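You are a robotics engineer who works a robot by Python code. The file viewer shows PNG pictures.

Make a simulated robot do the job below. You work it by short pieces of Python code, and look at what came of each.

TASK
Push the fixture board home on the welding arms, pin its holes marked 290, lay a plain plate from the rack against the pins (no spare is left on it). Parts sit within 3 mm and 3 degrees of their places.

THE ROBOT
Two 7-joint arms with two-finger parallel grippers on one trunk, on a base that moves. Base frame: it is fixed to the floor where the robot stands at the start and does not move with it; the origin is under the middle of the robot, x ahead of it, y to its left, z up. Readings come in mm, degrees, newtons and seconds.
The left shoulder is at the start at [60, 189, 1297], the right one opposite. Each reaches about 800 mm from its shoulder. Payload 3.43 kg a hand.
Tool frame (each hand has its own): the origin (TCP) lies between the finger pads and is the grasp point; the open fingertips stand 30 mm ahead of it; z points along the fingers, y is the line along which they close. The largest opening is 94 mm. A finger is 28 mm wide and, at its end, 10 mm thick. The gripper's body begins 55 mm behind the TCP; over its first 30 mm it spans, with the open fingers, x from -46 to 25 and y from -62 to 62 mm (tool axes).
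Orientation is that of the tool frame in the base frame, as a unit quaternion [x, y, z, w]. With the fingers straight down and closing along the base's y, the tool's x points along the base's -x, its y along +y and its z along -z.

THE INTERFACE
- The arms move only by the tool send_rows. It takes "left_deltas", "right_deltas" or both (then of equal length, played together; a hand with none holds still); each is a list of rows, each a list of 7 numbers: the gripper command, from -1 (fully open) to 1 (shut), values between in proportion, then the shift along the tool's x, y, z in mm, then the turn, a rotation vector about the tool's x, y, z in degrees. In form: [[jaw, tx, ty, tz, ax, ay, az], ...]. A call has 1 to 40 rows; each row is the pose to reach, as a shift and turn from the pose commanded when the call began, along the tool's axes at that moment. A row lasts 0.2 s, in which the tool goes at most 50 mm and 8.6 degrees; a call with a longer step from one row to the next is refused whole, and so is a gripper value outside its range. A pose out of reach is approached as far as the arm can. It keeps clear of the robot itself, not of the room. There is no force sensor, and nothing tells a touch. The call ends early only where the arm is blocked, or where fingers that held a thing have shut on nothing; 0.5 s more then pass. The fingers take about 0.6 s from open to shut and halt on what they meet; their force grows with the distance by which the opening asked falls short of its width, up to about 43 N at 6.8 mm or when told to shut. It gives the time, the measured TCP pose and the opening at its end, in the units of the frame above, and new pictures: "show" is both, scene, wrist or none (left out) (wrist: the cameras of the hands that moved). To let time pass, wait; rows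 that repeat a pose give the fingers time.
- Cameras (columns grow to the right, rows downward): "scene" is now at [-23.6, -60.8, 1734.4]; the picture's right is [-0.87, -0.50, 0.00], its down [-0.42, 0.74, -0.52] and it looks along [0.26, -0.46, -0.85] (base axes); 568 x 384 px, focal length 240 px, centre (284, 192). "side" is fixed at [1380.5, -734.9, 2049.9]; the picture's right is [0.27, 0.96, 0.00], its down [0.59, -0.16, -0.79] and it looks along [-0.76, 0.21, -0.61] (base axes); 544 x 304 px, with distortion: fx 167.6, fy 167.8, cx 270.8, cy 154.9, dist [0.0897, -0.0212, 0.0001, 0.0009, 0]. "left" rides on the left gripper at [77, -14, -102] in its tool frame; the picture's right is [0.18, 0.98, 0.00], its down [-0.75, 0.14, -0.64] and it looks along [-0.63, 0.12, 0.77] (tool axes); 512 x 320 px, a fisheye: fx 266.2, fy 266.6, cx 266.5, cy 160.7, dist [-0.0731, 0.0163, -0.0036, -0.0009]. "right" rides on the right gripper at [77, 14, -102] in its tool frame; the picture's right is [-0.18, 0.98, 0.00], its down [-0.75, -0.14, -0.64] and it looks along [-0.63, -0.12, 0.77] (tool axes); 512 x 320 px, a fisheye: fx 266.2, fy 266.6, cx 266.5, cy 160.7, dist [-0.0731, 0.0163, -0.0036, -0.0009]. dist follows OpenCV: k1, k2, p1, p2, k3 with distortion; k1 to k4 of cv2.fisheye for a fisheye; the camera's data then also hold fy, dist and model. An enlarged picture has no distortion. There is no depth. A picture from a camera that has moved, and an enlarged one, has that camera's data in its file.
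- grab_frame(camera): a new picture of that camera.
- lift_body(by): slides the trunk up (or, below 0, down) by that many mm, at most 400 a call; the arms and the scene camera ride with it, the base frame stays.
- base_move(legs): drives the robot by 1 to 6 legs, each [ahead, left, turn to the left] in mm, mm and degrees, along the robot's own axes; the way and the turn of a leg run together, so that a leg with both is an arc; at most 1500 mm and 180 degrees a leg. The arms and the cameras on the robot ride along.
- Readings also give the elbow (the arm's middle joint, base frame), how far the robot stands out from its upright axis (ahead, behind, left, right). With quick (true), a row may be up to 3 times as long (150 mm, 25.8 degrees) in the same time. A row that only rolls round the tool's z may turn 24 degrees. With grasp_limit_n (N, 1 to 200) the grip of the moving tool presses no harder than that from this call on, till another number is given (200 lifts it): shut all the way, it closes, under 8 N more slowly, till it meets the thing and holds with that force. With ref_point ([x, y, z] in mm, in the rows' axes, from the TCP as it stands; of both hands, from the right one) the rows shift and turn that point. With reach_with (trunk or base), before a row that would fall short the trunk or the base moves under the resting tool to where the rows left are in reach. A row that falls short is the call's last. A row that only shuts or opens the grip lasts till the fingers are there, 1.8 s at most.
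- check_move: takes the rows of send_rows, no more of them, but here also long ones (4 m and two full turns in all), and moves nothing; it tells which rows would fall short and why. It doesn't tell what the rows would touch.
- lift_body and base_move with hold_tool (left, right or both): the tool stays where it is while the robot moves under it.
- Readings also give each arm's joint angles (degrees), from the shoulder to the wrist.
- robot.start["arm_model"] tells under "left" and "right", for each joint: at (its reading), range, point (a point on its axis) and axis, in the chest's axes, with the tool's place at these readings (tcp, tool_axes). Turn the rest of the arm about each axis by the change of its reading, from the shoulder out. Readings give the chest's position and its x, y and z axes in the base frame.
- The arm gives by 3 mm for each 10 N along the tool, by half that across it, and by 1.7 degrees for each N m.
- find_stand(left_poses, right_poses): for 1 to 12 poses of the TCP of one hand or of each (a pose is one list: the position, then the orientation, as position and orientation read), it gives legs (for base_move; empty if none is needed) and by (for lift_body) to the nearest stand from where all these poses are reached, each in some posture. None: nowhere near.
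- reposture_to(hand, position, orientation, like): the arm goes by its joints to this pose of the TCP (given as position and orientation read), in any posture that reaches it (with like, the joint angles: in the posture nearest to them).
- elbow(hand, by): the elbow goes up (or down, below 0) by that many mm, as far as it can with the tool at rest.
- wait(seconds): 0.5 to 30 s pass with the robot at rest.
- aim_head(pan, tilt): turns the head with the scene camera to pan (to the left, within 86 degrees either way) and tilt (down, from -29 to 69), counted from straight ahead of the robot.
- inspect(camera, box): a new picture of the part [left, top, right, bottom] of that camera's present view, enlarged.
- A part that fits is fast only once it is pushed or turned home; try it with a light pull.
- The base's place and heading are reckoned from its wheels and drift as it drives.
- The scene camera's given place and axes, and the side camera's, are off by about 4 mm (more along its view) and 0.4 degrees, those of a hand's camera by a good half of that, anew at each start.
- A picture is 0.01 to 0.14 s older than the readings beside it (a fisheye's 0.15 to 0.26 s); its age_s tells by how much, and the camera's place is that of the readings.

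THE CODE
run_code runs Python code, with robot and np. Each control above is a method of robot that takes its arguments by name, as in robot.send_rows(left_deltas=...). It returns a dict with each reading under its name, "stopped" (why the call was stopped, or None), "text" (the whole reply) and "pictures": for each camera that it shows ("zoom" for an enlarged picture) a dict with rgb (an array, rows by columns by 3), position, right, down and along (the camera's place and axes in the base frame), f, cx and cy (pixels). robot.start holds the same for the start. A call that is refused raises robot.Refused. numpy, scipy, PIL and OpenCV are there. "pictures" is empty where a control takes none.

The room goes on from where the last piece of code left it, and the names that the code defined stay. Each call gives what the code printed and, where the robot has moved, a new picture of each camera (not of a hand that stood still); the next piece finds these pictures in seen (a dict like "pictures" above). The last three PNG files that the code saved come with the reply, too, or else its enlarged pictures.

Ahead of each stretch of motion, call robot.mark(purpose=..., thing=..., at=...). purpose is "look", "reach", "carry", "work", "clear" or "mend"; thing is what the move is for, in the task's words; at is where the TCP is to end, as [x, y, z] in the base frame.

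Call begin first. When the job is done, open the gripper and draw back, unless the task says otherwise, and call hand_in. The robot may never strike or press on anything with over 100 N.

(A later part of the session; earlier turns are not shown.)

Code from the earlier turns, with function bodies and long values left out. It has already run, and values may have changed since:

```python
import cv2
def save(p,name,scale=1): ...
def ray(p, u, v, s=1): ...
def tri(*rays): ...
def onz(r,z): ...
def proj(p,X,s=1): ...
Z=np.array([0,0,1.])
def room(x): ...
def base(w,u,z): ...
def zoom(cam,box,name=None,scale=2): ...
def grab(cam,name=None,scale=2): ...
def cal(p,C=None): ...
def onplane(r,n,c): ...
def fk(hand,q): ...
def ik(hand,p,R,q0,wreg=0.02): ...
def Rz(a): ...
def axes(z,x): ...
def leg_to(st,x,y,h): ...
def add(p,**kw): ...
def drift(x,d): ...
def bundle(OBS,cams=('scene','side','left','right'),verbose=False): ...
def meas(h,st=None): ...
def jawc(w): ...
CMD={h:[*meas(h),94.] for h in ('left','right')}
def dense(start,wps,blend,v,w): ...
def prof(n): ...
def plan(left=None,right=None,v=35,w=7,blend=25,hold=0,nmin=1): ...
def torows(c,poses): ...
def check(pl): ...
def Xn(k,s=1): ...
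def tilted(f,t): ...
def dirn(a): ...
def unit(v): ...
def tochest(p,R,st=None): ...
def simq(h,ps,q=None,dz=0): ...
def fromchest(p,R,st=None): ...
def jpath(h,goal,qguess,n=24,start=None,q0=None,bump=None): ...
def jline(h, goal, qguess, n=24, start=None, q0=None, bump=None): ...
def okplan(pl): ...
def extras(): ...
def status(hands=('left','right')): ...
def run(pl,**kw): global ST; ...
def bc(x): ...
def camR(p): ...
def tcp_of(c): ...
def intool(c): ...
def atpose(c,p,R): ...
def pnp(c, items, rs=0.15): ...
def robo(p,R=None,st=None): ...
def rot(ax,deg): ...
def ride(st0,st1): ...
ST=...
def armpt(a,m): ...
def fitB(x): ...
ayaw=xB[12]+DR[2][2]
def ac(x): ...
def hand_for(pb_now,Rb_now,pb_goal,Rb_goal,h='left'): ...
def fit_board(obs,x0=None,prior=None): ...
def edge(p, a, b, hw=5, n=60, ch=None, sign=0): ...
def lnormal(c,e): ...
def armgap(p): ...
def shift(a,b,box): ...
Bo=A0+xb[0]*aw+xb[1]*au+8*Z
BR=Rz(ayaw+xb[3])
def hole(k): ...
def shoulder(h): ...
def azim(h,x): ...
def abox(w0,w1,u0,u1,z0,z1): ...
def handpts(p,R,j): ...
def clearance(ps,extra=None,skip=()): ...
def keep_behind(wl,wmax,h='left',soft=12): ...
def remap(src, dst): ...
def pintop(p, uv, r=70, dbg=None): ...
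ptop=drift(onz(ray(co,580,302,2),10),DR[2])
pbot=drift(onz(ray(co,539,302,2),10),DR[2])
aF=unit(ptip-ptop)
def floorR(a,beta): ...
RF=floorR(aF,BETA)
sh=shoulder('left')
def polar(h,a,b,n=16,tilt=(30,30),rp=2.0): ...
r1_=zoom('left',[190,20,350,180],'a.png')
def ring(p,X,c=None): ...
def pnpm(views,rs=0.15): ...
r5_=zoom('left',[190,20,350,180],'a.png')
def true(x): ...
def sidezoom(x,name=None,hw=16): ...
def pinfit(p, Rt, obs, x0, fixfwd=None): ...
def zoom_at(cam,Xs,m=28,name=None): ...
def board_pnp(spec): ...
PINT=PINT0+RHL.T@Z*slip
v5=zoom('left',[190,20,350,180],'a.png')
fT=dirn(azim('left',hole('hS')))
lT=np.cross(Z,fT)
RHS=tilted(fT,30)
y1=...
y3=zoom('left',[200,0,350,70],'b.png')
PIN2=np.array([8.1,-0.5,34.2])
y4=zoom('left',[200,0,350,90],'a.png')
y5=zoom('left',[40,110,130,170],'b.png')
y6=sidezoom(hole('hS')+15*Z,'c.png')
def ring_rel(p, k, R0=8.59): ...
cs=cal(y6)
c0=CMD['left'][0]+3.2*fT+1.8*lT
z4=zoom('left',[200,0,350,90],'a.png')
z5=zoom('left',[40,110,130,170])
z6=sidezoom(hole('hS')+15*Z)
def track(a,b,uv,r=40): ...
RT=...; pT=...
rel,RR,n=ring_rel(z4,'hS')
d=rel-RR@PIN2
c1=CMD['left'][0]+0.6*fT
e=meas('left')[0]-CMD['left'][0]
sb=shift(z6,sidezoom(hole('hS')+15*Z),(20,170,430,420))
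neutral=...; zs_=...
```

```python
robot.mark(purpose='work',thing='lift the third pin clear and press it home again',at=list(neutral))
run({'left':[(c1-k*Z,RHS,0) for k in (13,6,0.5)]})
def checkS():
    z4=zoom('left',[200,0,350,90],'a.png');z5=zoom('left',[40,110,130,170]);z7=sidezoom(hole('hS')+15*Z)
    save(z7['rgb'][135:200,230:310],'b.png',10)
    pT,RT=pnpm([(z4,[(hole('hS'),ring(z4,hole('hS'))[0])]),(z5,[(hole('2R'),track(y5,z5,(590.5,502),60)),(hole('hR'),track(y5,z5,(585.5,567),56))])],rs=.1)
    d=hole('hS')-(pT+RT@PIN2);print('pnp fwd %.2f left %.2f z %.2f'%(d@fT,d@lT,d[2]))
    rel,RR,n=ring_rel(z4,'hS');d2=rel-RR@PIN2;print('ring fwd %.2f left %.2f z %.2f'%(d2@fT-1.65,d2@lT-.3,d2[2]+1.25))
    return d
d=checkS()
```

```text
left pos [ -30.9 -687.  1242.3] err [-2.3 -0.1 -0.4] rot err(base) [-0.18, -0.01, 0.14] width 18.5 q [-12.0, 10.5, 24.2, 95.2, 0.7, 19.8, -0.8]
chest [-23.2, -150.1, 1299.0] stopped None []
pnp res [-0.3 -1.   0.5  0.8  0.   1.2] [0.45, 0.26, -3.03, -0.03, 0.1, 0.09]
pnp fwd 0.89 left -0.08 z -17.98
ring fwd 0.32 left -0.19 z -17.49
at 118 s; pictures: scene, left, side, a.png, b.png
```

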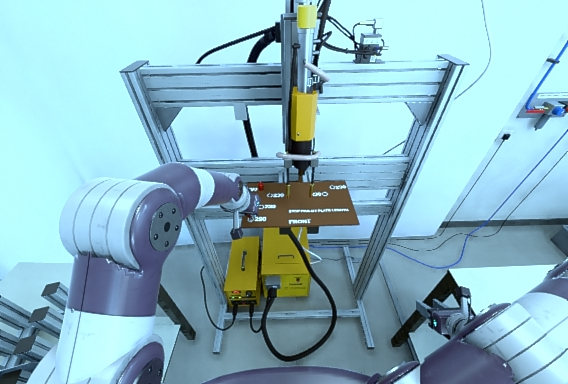

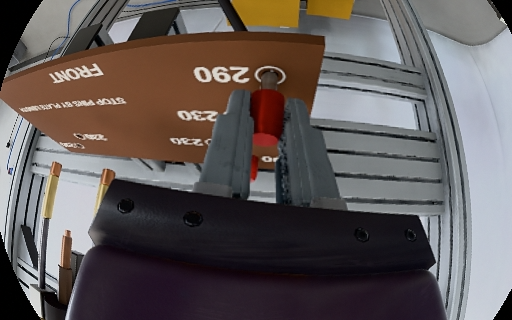

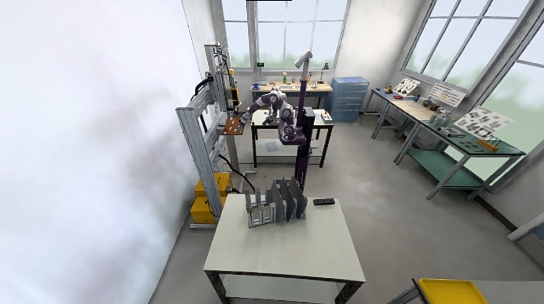

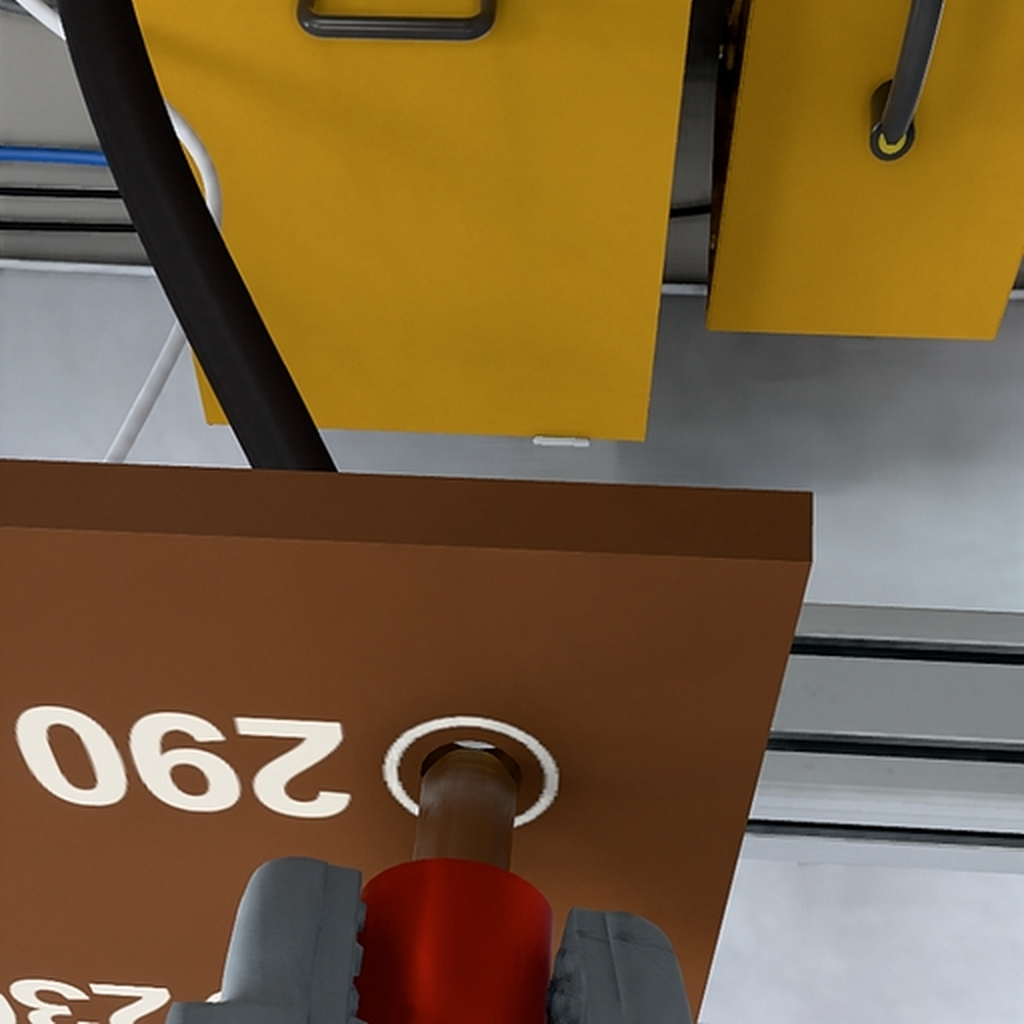

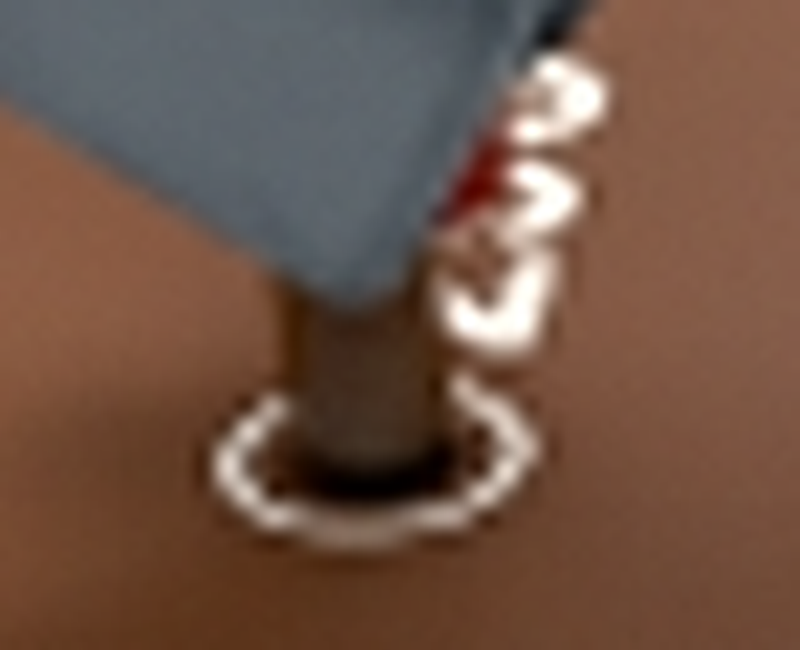

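```python
z7=sidezoom(hole('hS')+15*Z)
def handshift(a,b,box,guess=(0,0)):
    x0,y0,x1,y1=[int(v/2) for v in box]
    A=cv2.cvtColor(a['rgb'],cv2.COLOR_RGB2GRAY).astype(np.float32);B=cv2.cvtColor(b['rgb'],cv2.COLOR_RGB2GRAY).astype(np.float32)
    m=cv2.matchTemplate(B,A[y0:y1,x0:x1],cv2.TM_CCOEFF_NORMED);j,i=np.unravel_index(m.argmax(),m.shape)
    _,M=cv2.findTransformECC(A[y0:y1,x0:x1],B,np.array([[1,0,i],[0,1,j]],np.float32),cv2.MOTION_TRANSLATION)
    return 2*(M[:,2]-[x0,y0])
HB=(545,130,650,240)
trav=-handshift(zs_,z7,HB)[1]/2.92;print('height above seat',trav,'earlier',-handshift(zs_,z6,HB)[1]/2.92)
neutral=CMD['left'][0]-trav*Z;print('neutral z',neutral[2])
run({'left':[(c1-k*Z,RHS,0) for k in (3,6,8.5)]})
hh=-handshift(zs_,sidezoom(hole('hS')+15*Z),HB)[1]/2.92;print('height',hh)
if hh<trav-6.5:
    run({'left':[(neutral+k*Z,RHS,0) for k in (7,2,-2,-5,-5)]})
    za=sidezoom(hole('hS')+15*Z);zp=zoom('left',[190,20,350,180]);print('pressed',handshift(zs_,za,HB)/2.92,'board',shift(z6,za,(20,170,430,420)))
    run({'left':[(neutral+k*Z,RHS,0) for k in (-1.5,0.8,0.8)]})
    zb=sidezoom(hole('hS')+15*Z);zq=zoom('left',[190,20,350,180],'a.png');print('pulled',handshift(za,zb,HB)/2.92,handshift(za,zb,(460,280,570,400))/2.92,'hand picture',shift(zp,zq,(20,440,250,580)))
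```

```text
height above seat 21.214080183473353 earlier 21.198160354405235
neutral z 1221.4873332261104
left pos [ -31.9 -686.6 1233.5] err [-3.3  0.3 -1.2] rot err(base) [-0.18, -0.01, 0.14] width 18.5 q [-12.1, 11.0, 24.8, 95.4, 0.5, 18.5, -0.7]
chest [-23.2, -150.2, 1298.9] stopped None []
height 13.143787645313838
left pos [ -32.9 -686.3 1220.4] err [-4.3  0.6  3.9] rot err(base) [-0.59, 0.42, 0.14] width 18.5 q [-12.0, 11.9, 26.0, 95.7, 0.9, 15.6, -1.0]
chest [-21.9, -148.5, 1300.2] stopped None []
pressed [0.2 2.1] board [0.39, 2.99]
left pos [ -31.3 -687.5 1222.6] err [-2.7 -0.6  0.3] rot err(base) [-0.33, 0.16, 0.01] width 18.5 q [-12.1, 11.8, 25.8, 95.6, 0.7, 16.4, -0.8]
chest [-22.5, -149.3, 1297.7] stopped None []
pulled [-0.4 -2.3] [-0.1 -2. ] hand picture [1.45, -0.35]
at 121 s; pictures: scene, left, side, a.png
```

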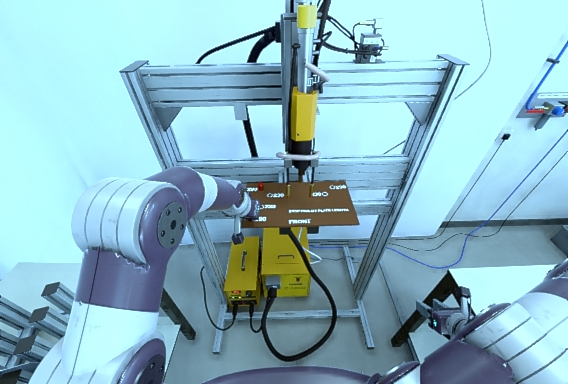

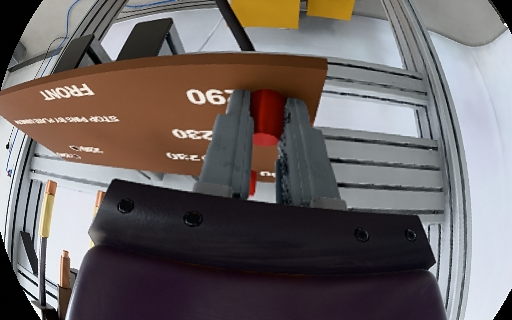

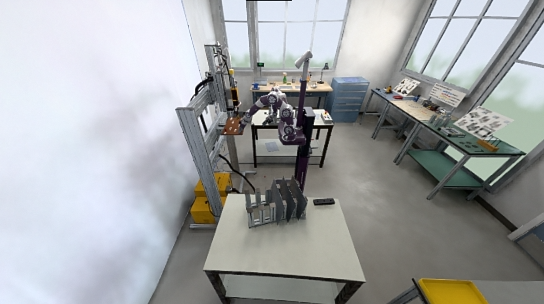

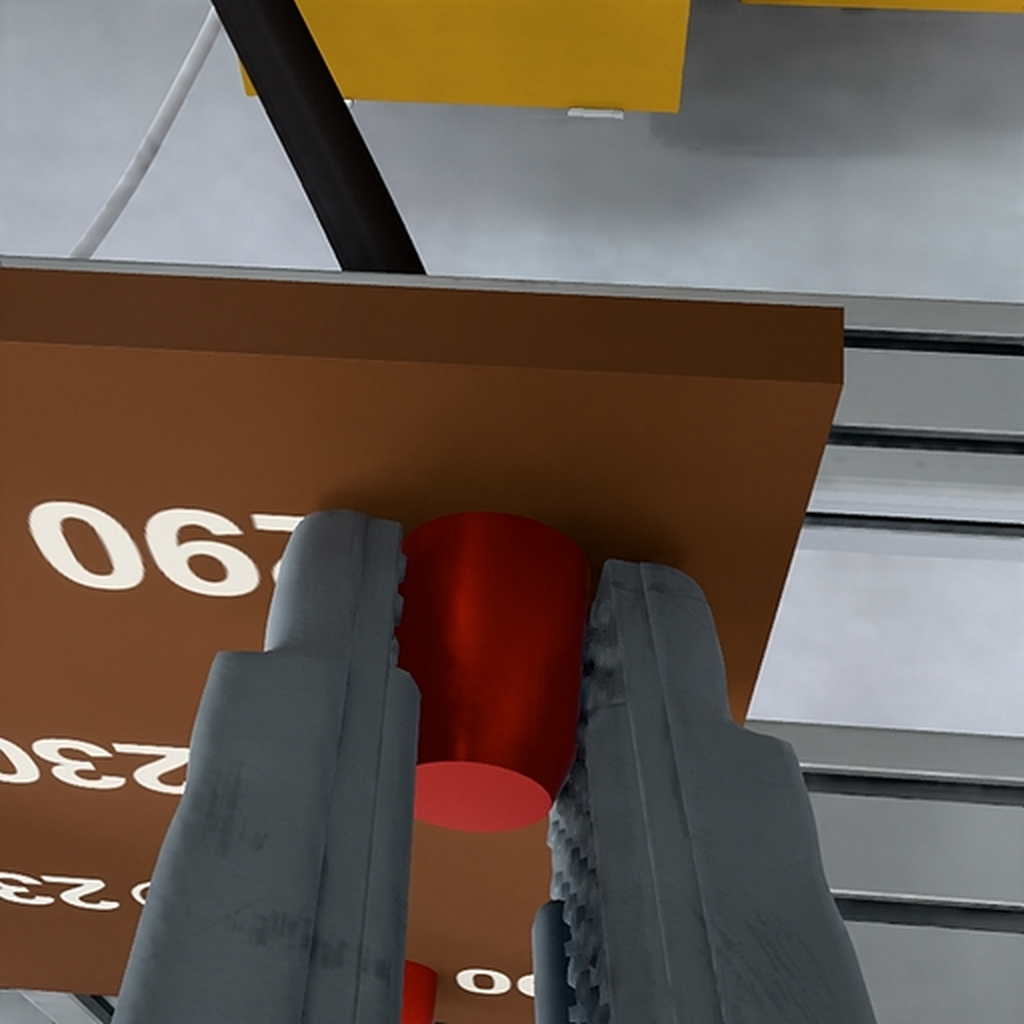

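```python
print('board now vs before',shift(z6,zb,(20,170,430,420)))
robot.mark(purpose='clear',thing='third pin',at=list(neutral+45*Z-15*fT))
run({'left':[(neutral-0.5*Z,RHS,0),(neutral-0.5*Z,RHS,36)]})
a_=(neutral+45*Z-15*fT,RHS,36)
fp=dirn(ayaw+42);park=(np.r_[(sh+330*fp)[:2],1230],tilted(fp,10),30)
pl=plan(left=[a_]+polar('left',a_,park,tilt=(30,10),rp=1.3),v=40,w=7.5,blend=14)
clearance(pl['left'][1:]);print([np.round([(p-neutral)@fT,(p-neutral)@lT,(p-neutral)[2]],1) for p,_,_ in pl['left'][:4]])
if ST['left_gripper_width']>33 and okplan(pl):
    run(pl)
    for h in ('left','right'):
        P_=np.array([room(true(x)) for x in np.r_[handpts(*CMD[h]),[fromchest(q,np.eye(3))[0] for q in fk(h,ST[h+'_joint angles'])[2]]]]);print(h,P_.min(0),P_.max(0))
    A1=zoom('scene',[210,140,370,245],'a.png');A2=zoom_at('right',[pbot],m=40,name='b.png');A3=zoom('side',[200,90,340,200],'c.png')
```

```text
board now vs before [0.05, -0.04]
left pos [ -30.2 -684.8 1220.6] err [-1.6  2.1 -0.4] rot err(base) [-0.12, -0.1, 0.15] width 36.0 q [-12.1, 12.0, 25.9, 95.6, 0.5, 16.3, -0.7]
chest [-22.3, -148.8, 1297.9] stopped None []
{'board': (26, 0), 'arms': (80, 0), 'legs': (79, 0), 'gun': (55, 0)}
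[array([-3.1, -0. ,  8.8]), array([-9.2,  0. , 27.5]), array([-21.5,  14.3,  44.9]), array([-39.3,  49.4,  44.4])]
14 rows; every row is in reach
left pos [ 322.5 -526.8 1229.7] err [-1.1 -2.4 -0.3] rot err(base) [-0.03, 0.11, -0.13] width 29.6 q [41.1, -4.2, 25.1, 113.0, 0.3, 36.1, -0.6]
chest [-23.0, -147.8, 1299.0] stopped None []
left [ 152.1  144.5 1198. ] [ 469.3  437.  1593.8]
right [ 165.6 -543.   978.9] [ 455.5 -225.3 1427.9]
at 125 s; pictures: scene, left, side, a.png, b.png, c.png
```

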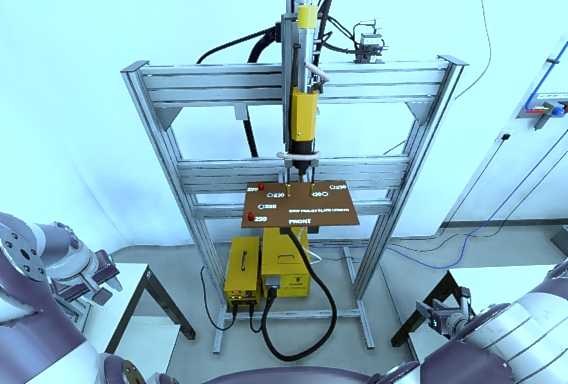

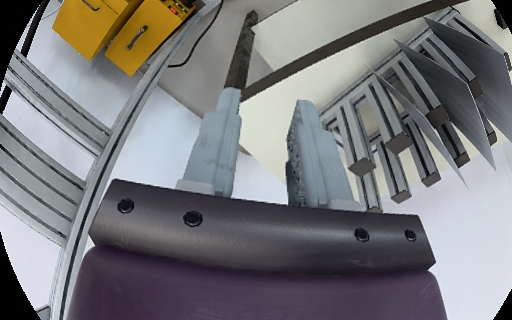

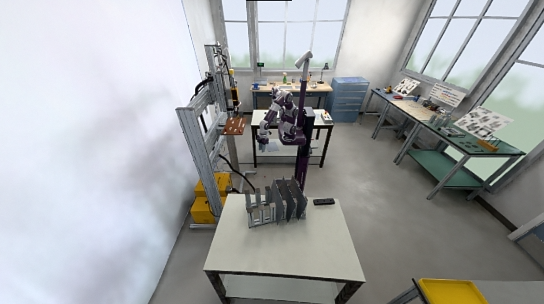

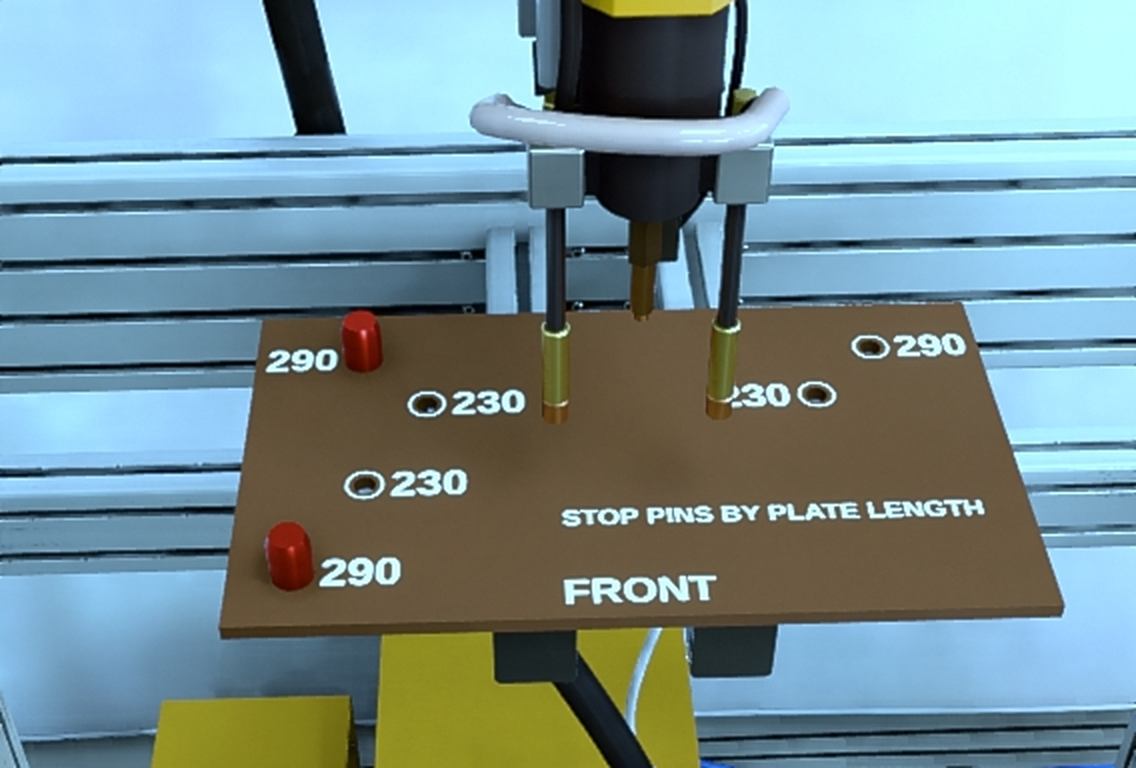

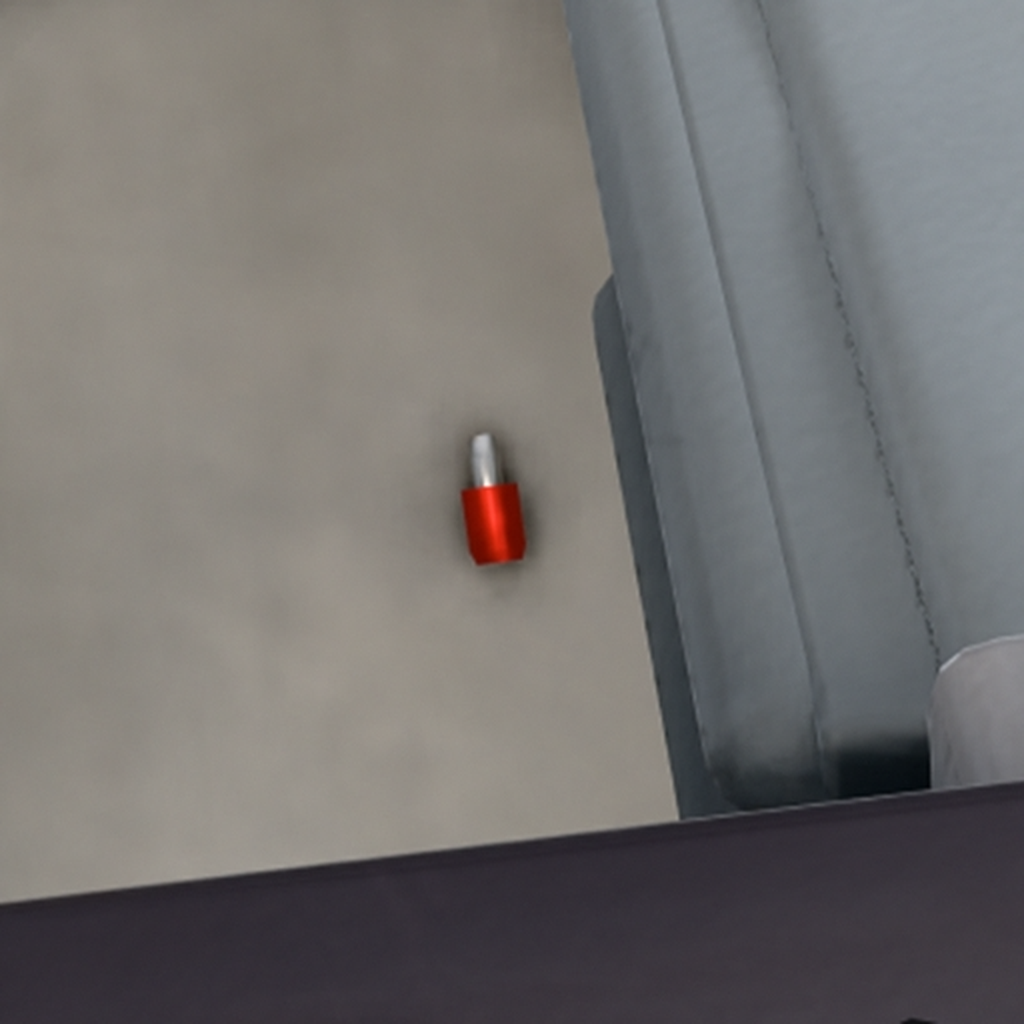

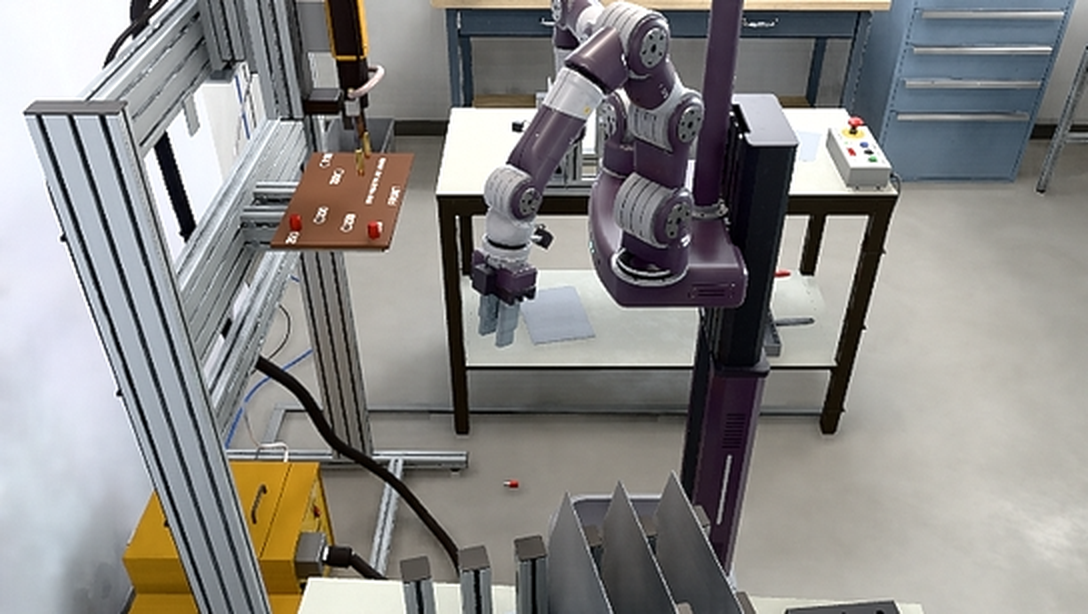

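```python
cA=cal(A2);a_,b_=onz(ray(cA,499,562,2),10),onz(ray(cA,482,434,2),10);print(a_,b_,np.degrees(np.arctan2(*(b_-a_)[[1,0]]))-ayaw, ptop)
B0=zoom('left',[320,20,512,200])
if okplan({'right':[(CMD['right'][0]-k*Z,RF,44) for k in (40,80,120,160,190)]}):
    robot.mark(purpose='mend',thing='pick the fallen first pin off the floor',at=list(pbot-25*aF+22*Z))
    for by in (-400,-400):
        z0=ST['chest position'][2];ST=robot.lift_body(by=by);dz=ST['chest position'][2]-z0
        for h in CMD: CMD[h][0]=CMD[h][0]+(by if abs(dz-by)<4 else dz)*Z
        status()
        if ST['stopped']: break
    B1=zoom_at('right',[pbot],m=50,name='a.png');B2=sidezoom(pbot+80*Z,'b.png',hw=40)
```

```text
[-529.6 -377.8   10. ] [-538.2 -421.1   10. ] 0.1233496327083543 [-528.1 -372.8   10. ]
5 rows; every row is in reach
left pos [ 322.2 -526.3  831.4] err [-1.4 -1.9 -2.9] rot err(base) [-0.04, 0.11, -0.03] width 29.6 q [41.1, -4.0, 25.0, 113.3, 0.4, 35.6, -0.6]
right pos [-526.3 -375.6  610.8] err [ 2.2 -0.8 -3.5] rot err(base) [-0.06, -0.17, -0.07] width 42.8 q [67.8, 52.1, 15.6, 119.2, -61.4, -48.0, 171.5]
chest [-22.2, -148.6, 903.3] stopped None []
left pos [ 322.8 -526.2  430.4] err [-0.8 -1.8 -3.9] rot err(base) [-0.04, 0.11, -0.03] width 29.6 q [41.1, -4.5, 26.3, 112.6, 0.4, 35.6, -0.6]
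right pos [-526.  -374.7  210.6] err [ 2.5  0.1 -3.7] rot err(base) [0.09, -0.05, 0.06] width 42.8 q [67.8, 52.6, 15.1, 119.3, -61.3, -48.1, 171.3]
chest [-21.4, -148.1, 503.6] stopped None []
at 136 s; pictures: scene, right, left, side, a.png, b.png
```

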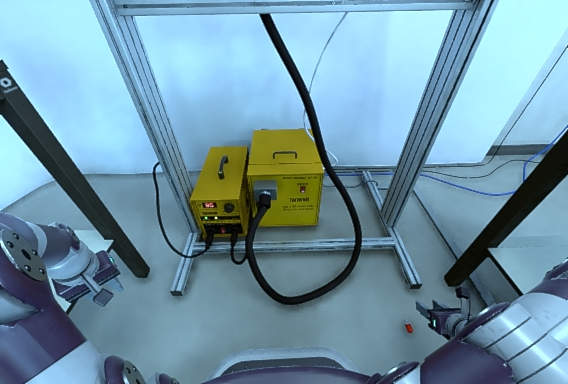

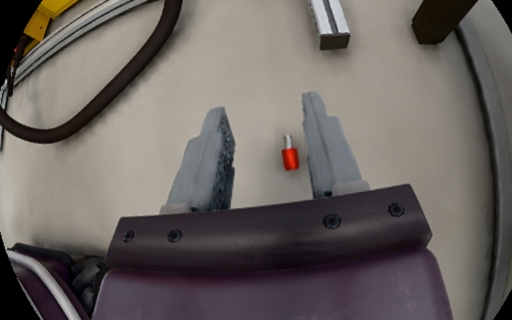

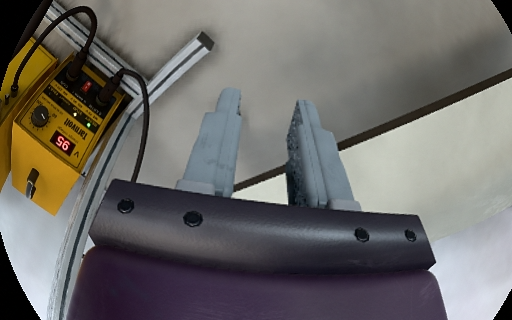

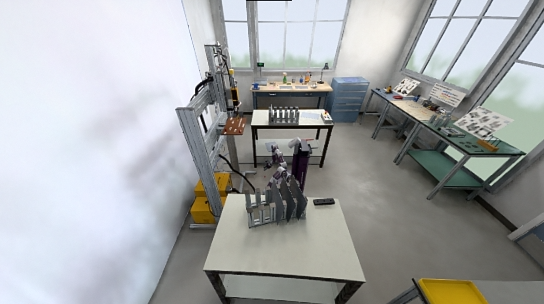

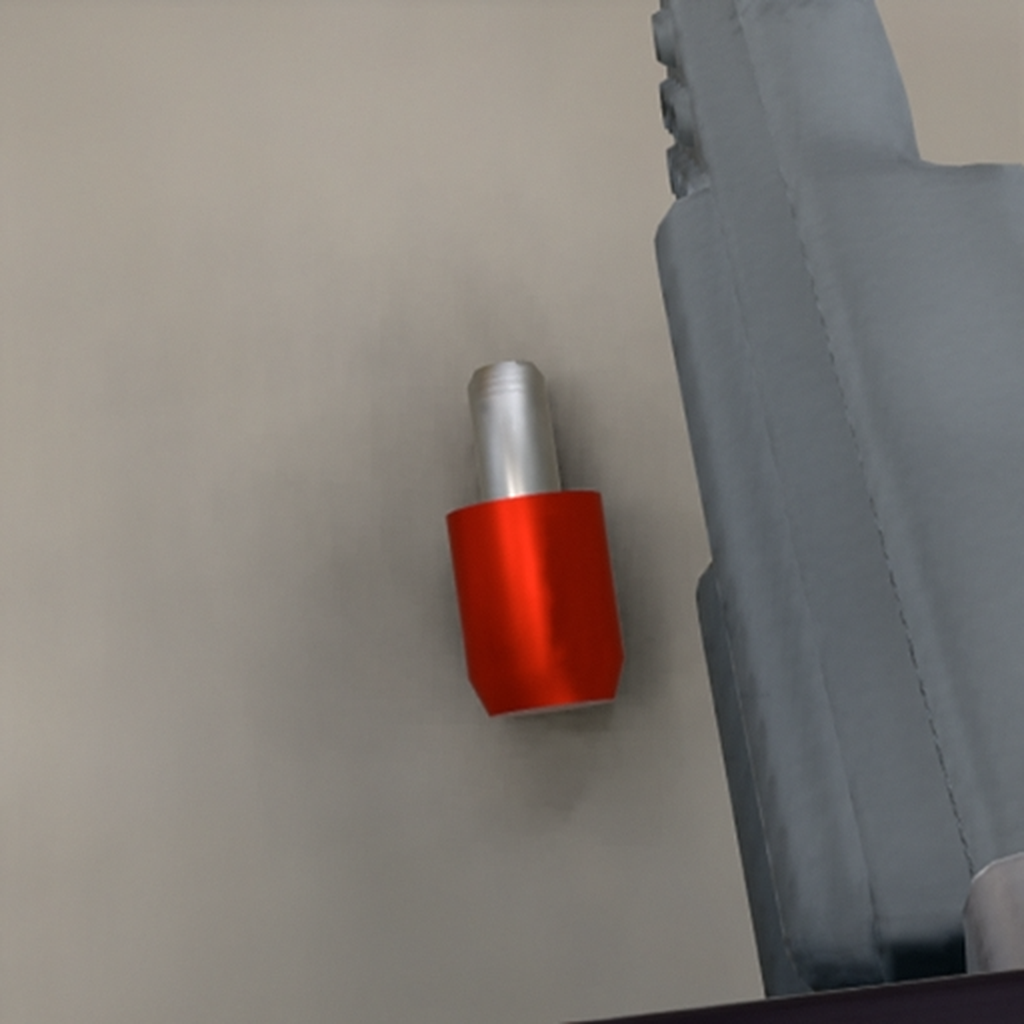

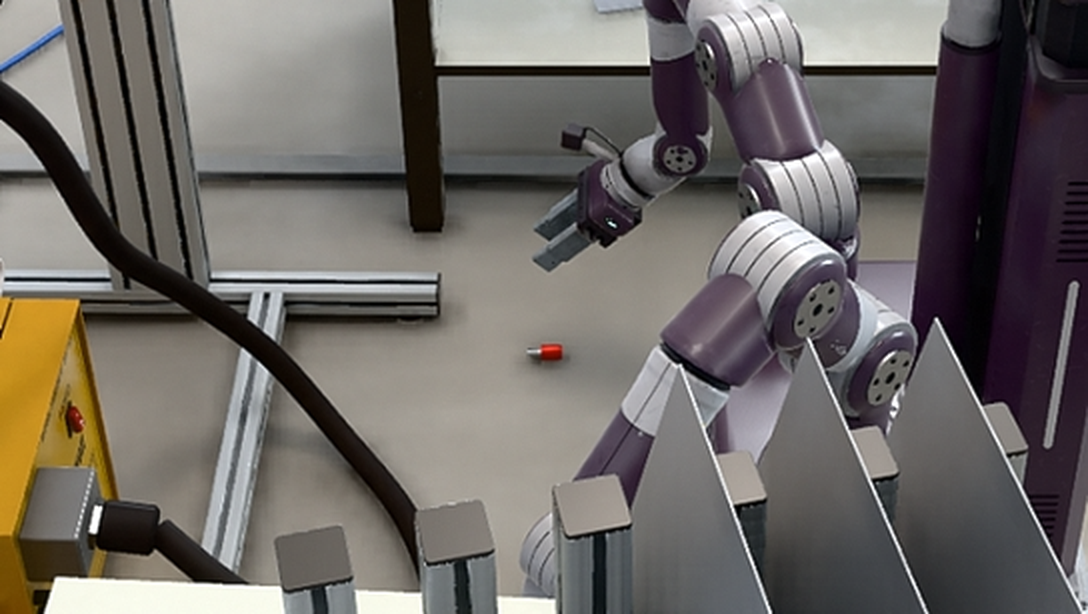

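```python
for h in CMD: CMD[h][0]=CMD[h][0]-4.3*Z
c=atpose(B1,*CMD['right'][:2])
cor=[onz(ray(c,*uv,2),10) for uv in [(446,515),(600,492),(469,679),(625,657),(505,365)]]
print('dia',np.linalg.norm(cor[0]-cor[1]),np.linalg.norm(cor[2]-cor[3]),'len',np.linalg.norm(cor[0]-cor[2]))
hb=(cor[0]+cor[1])/2;a2=unit(cor[4]-(cor[2]+cor[3])/2);print(hb,np.degrees(np.arctan2(a2[1],a2[0]))-ayaw,np.linalg.norm(cor[4]-hb))
RF=floorR(a2,45);gF=hb-25*a2+0.6*RF[:,1];gF[2]=32.3
pl=plan(right=[(gF+14*Z,RF,40)],v=30,hold=1)
if okplan(pl):
    run(pl,grasp_limit_n=28)
    B3=zoom('right',[190,40,350,200],'a.png');B4=sidezoom(pbot+20*Z,'b.png')
```

```text
dia 19.561190360047586 19.666528989959872 len 20.991501208979265
[-537.6 -399.4   10. ] 0.5137165597643474 17.843923519223967
9 rows; every row is in reach
right pos [-532.3 -375.6   45.6] err [ 1.1 -0.9 -0.7] rot err(base) [0.01, 0.24, -0.15] width 40.2 q [67.9, 83.1, 16.3, 91.3, -58.2, -50.0, 166.8]
chest [-21.5, -148.1, 503.6] stopped None []
at 139 s; pictures: scene, right, side, a.png, b.png
```

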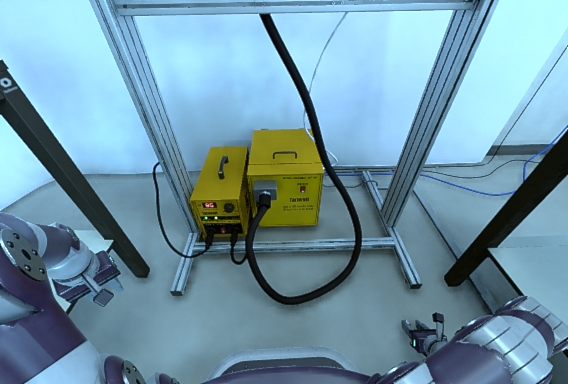

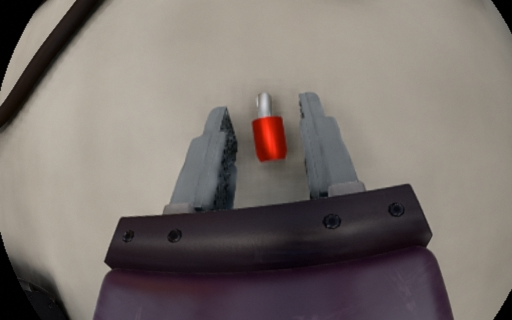

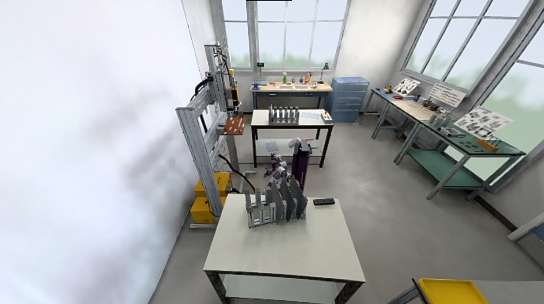

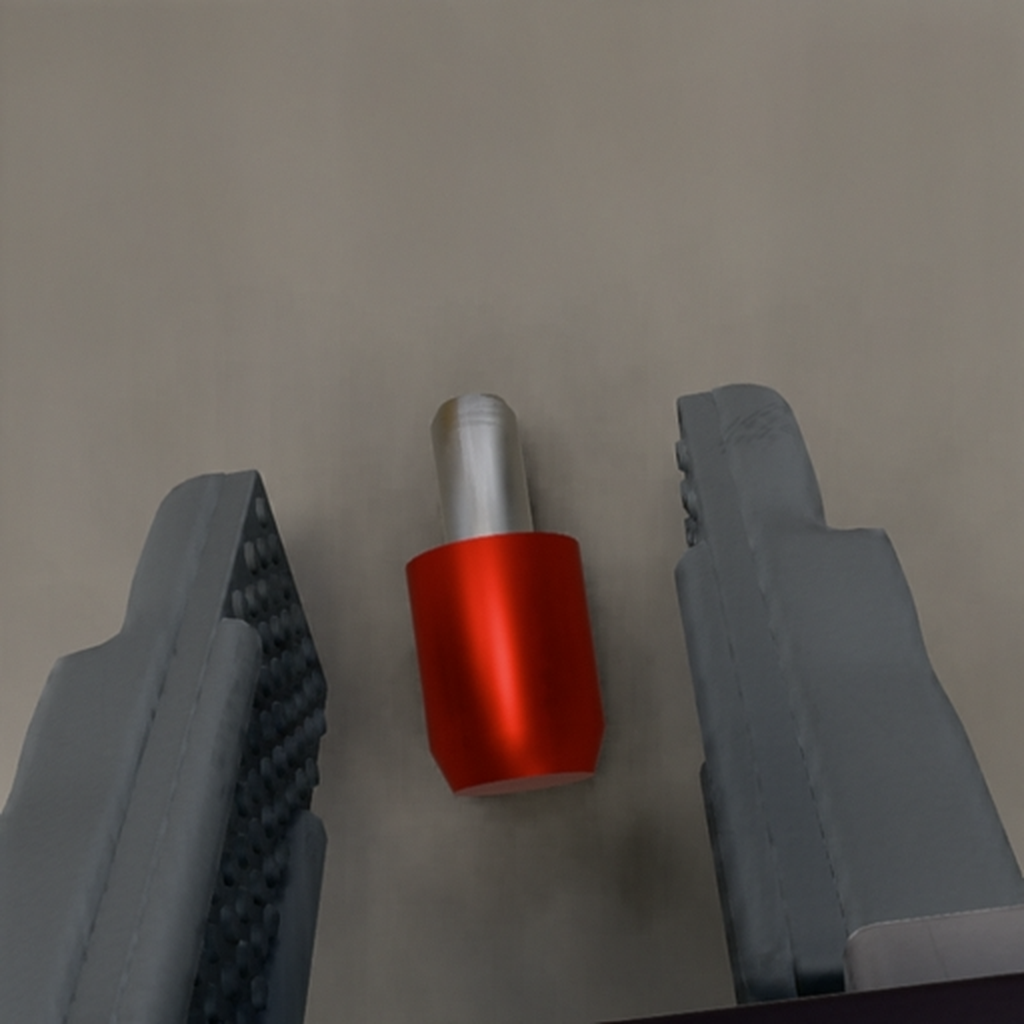

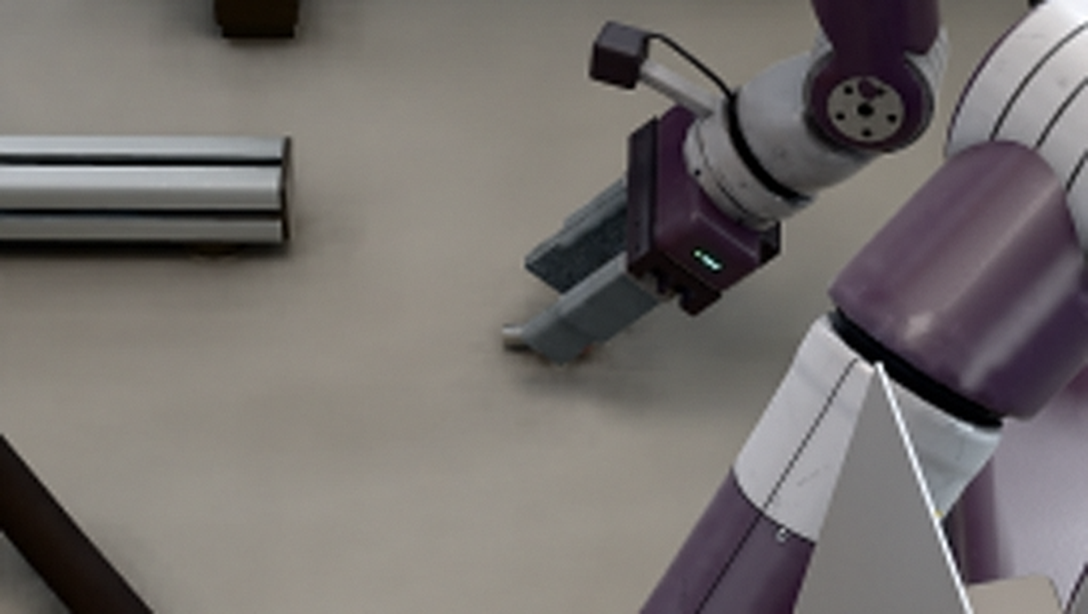

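```python
def dia(p,pose,e1_,e2_):
    c=atpose(p,*pose);L=[[onz(ray(c,*q,2),10) for q in edge(p,*e,ch=[1,-1,0])] for e in (e1_,e2_)]
    d=unit(L[0][1]-L[0][0]);return np.linalg.norm(np.cross(np.mean(L[1],0)-np.mean(L[0],0),d)),c['position'][2]-10
D1=dia(B1,(CMD['right'][0]*[1,1,0]+210*Z,floorR(aF,45)),((448,525),(467,670)),((602,500),(623,650)))
D2=dia(B3,CMD['right'][:2],((407,580),(428,740)),((581,550),(603,712)));print(D1,D2)
c=atpose(B3,*CMD['right'][:2])
cor=[onz(ray(c,*uv,2),10) for uv in [(405,569),(580,543),(430,750),(606,724),(473,400)]]
hb=(cor[0]+cor[1])/2;a3=unit(cor[4]-(cor[2]+cor[3])/2);print(hb,np.degrees(np.arctan2(a3[1],a3[0]))-ayaw)
gF=hb-24.5*a2+0.6*RF[:,1];gF[2]=31.2;print(gF-CMD['right'][0])
run({'right':[(gF+k*Z,RF,38) for k in (10,5,1.5,0)]})
e=(meas('right')[0]-CMD['right'][0])[2]
if e>0.3: gF=gF+(e+0.7)*Z
run({'right':[(gF,RF,0)]})
B5=zoom('right',[190,40,350,200],'a.png');B6=sidezoom(pbot+20*Z,'b.png')
```

```text
(np.float64(19.507592325843255), np.float64(327.2297622493654)) (np.float64(19.618491063487927), np.float64(163.5297622493654))
[-536.2 -399.7   10. ] 0.39046399757964423
[  1.3  -0.8 -15.1]
right pos [-531.1 -376.9   31.4] err [ 1.  -1.3  0.2] rot err(base) [-0.03, 0.13, -0.02] width 37.2 q [67.6, 85.9, 15.9, 88.5, -58.3, -49.9, 167.2]
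chest [-21.4, -148.0, 503.6] stopped None []
right pos [-532.4 -375.6   31.8] err [-0.3 -0.   0.6] rot err(base) [-0.28, 0.13, -0.27] width 18.6 q [67.9, 86.1, 15.8, 88.4, -58.7, -50.0, 167.6]
chest [-21.3, -148.0, 503.6] stopped None []
at 141 s; pictures: scene, right, side, a.png, b.png
```

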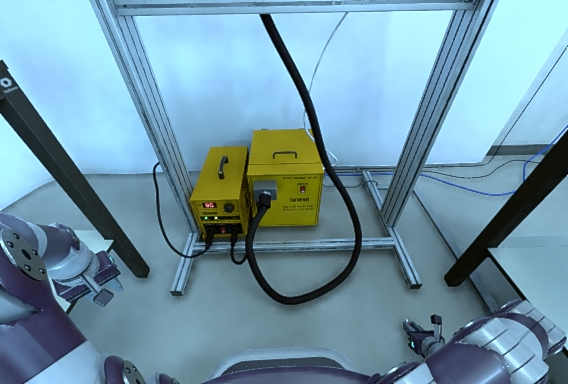

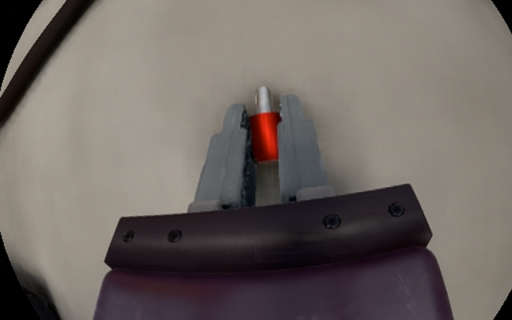

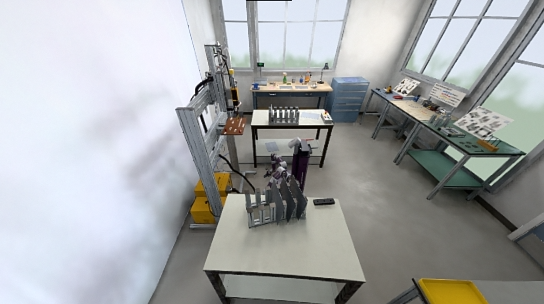

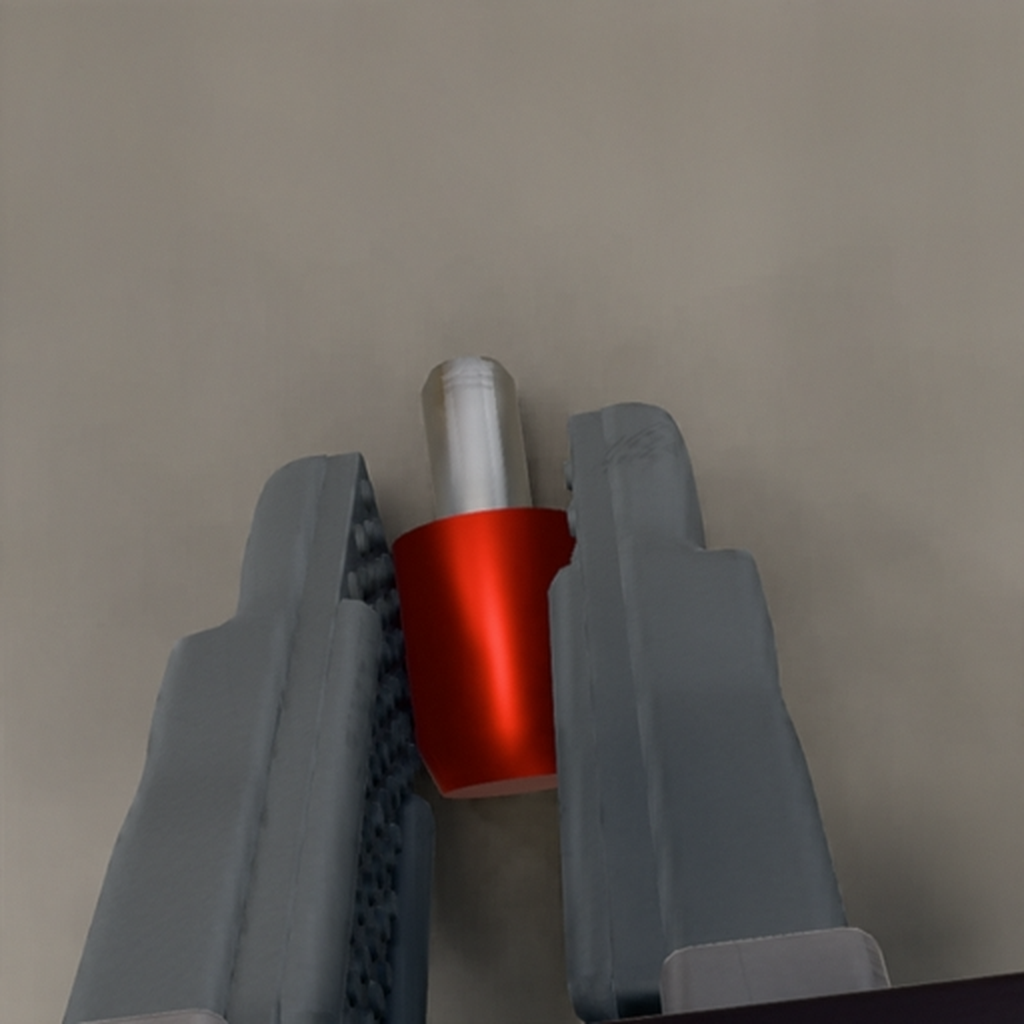

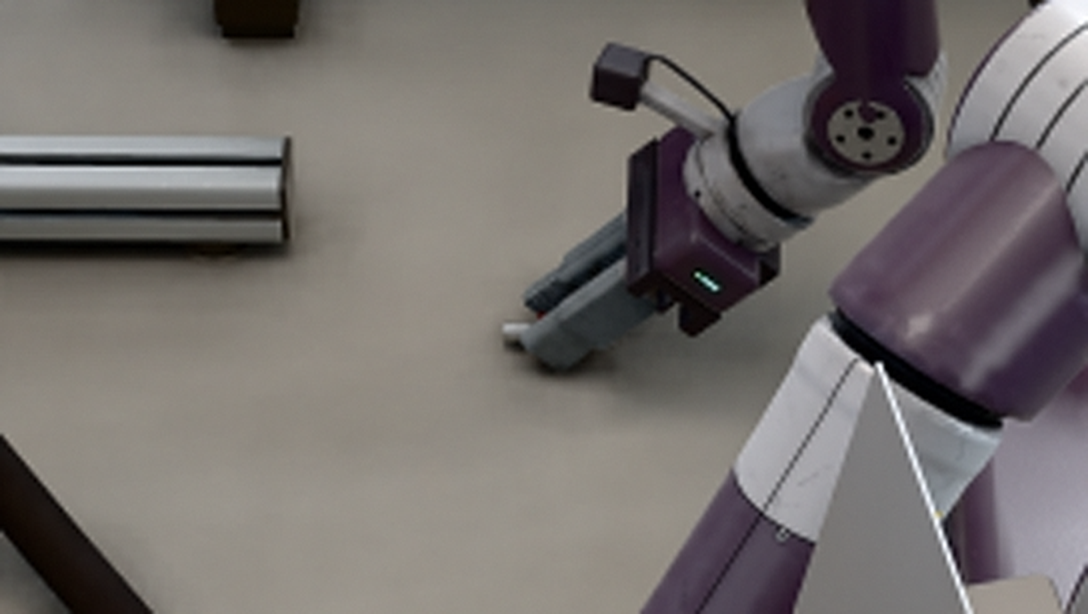

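```python
st=(gF+45*Z,RF,0)
pc,Rc_=robo((380,-400,-135),tilted(dirn(-33.4),45))
wr,qc=jline('right',(pc,Rc_,0),[33,10,25,120,0,-20,0],start=st);print(qc)
pl=plan(right=[st]+wr,v=36,w=7.5,blend=14)
print(simq('right',pl['right'])[::4])
print([tochest(p,R)[0] for p,R,_ in pl['right'][::4]])
if okplan(pl) and run(pl):
    B7=zoom('right',[190,40,350,200],'a.png');print(shift(B5,B7,(440,490,540,540)))
```

```text
[ 33.3   6.2  30.9 128.8   0.1 -30.9  -0.1]
[[ 67.7  84.4  15.9  89.9 -58.6 -49.6 167.6   0. ]
 [ 65.4  69.4  20.4 102.1 -51.1 -50.  146.7   0. ]
 [ 60.5  56.6  25.3 110.2 -39.5 -50.7 114.4   0. ]
 [ 54.2  44.2  28.3 117.7 -28.7 -50.5  84.6   0. ]
 [ 47.2  32.3  28.8 124.6 -18.6 -47.9  56.1   0. ]
 [ 39.7  21.1  26.3 130.4  -8.9 -41.7  27.3   0. ]
 [ 33.8  12.9  22.1 134.1  -0.6 -34.    2.    0. ]]
[array([ 315.5, -462.1, -463.4]), array([ 318. , -461. , -398.1]), array([ 326.1, -455.4, -348. ]), array([ 337.7, -445.7, -296.2]), array([ 351.5, -432.7, -242.2]), array([ 366.5, -416.5, -185.9]), array([ 379.1, -401.3, -138.4])]
26 rows; every row is in reach
right pos [-481.5 -450.8  369.2] err [ 1.4 -0.5  0.6] rot err(base) [0.18, -0.05, -0.07] width 18.6 q [33.1, 10.3, 24.3, 133.1, 0.6, -32.6, -0.3]
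chest [-21.1, -148.2, 503.6] stopped None []
[-7.79, 1.68]
at 147 s; pictures: scene, right, side, a.png
```

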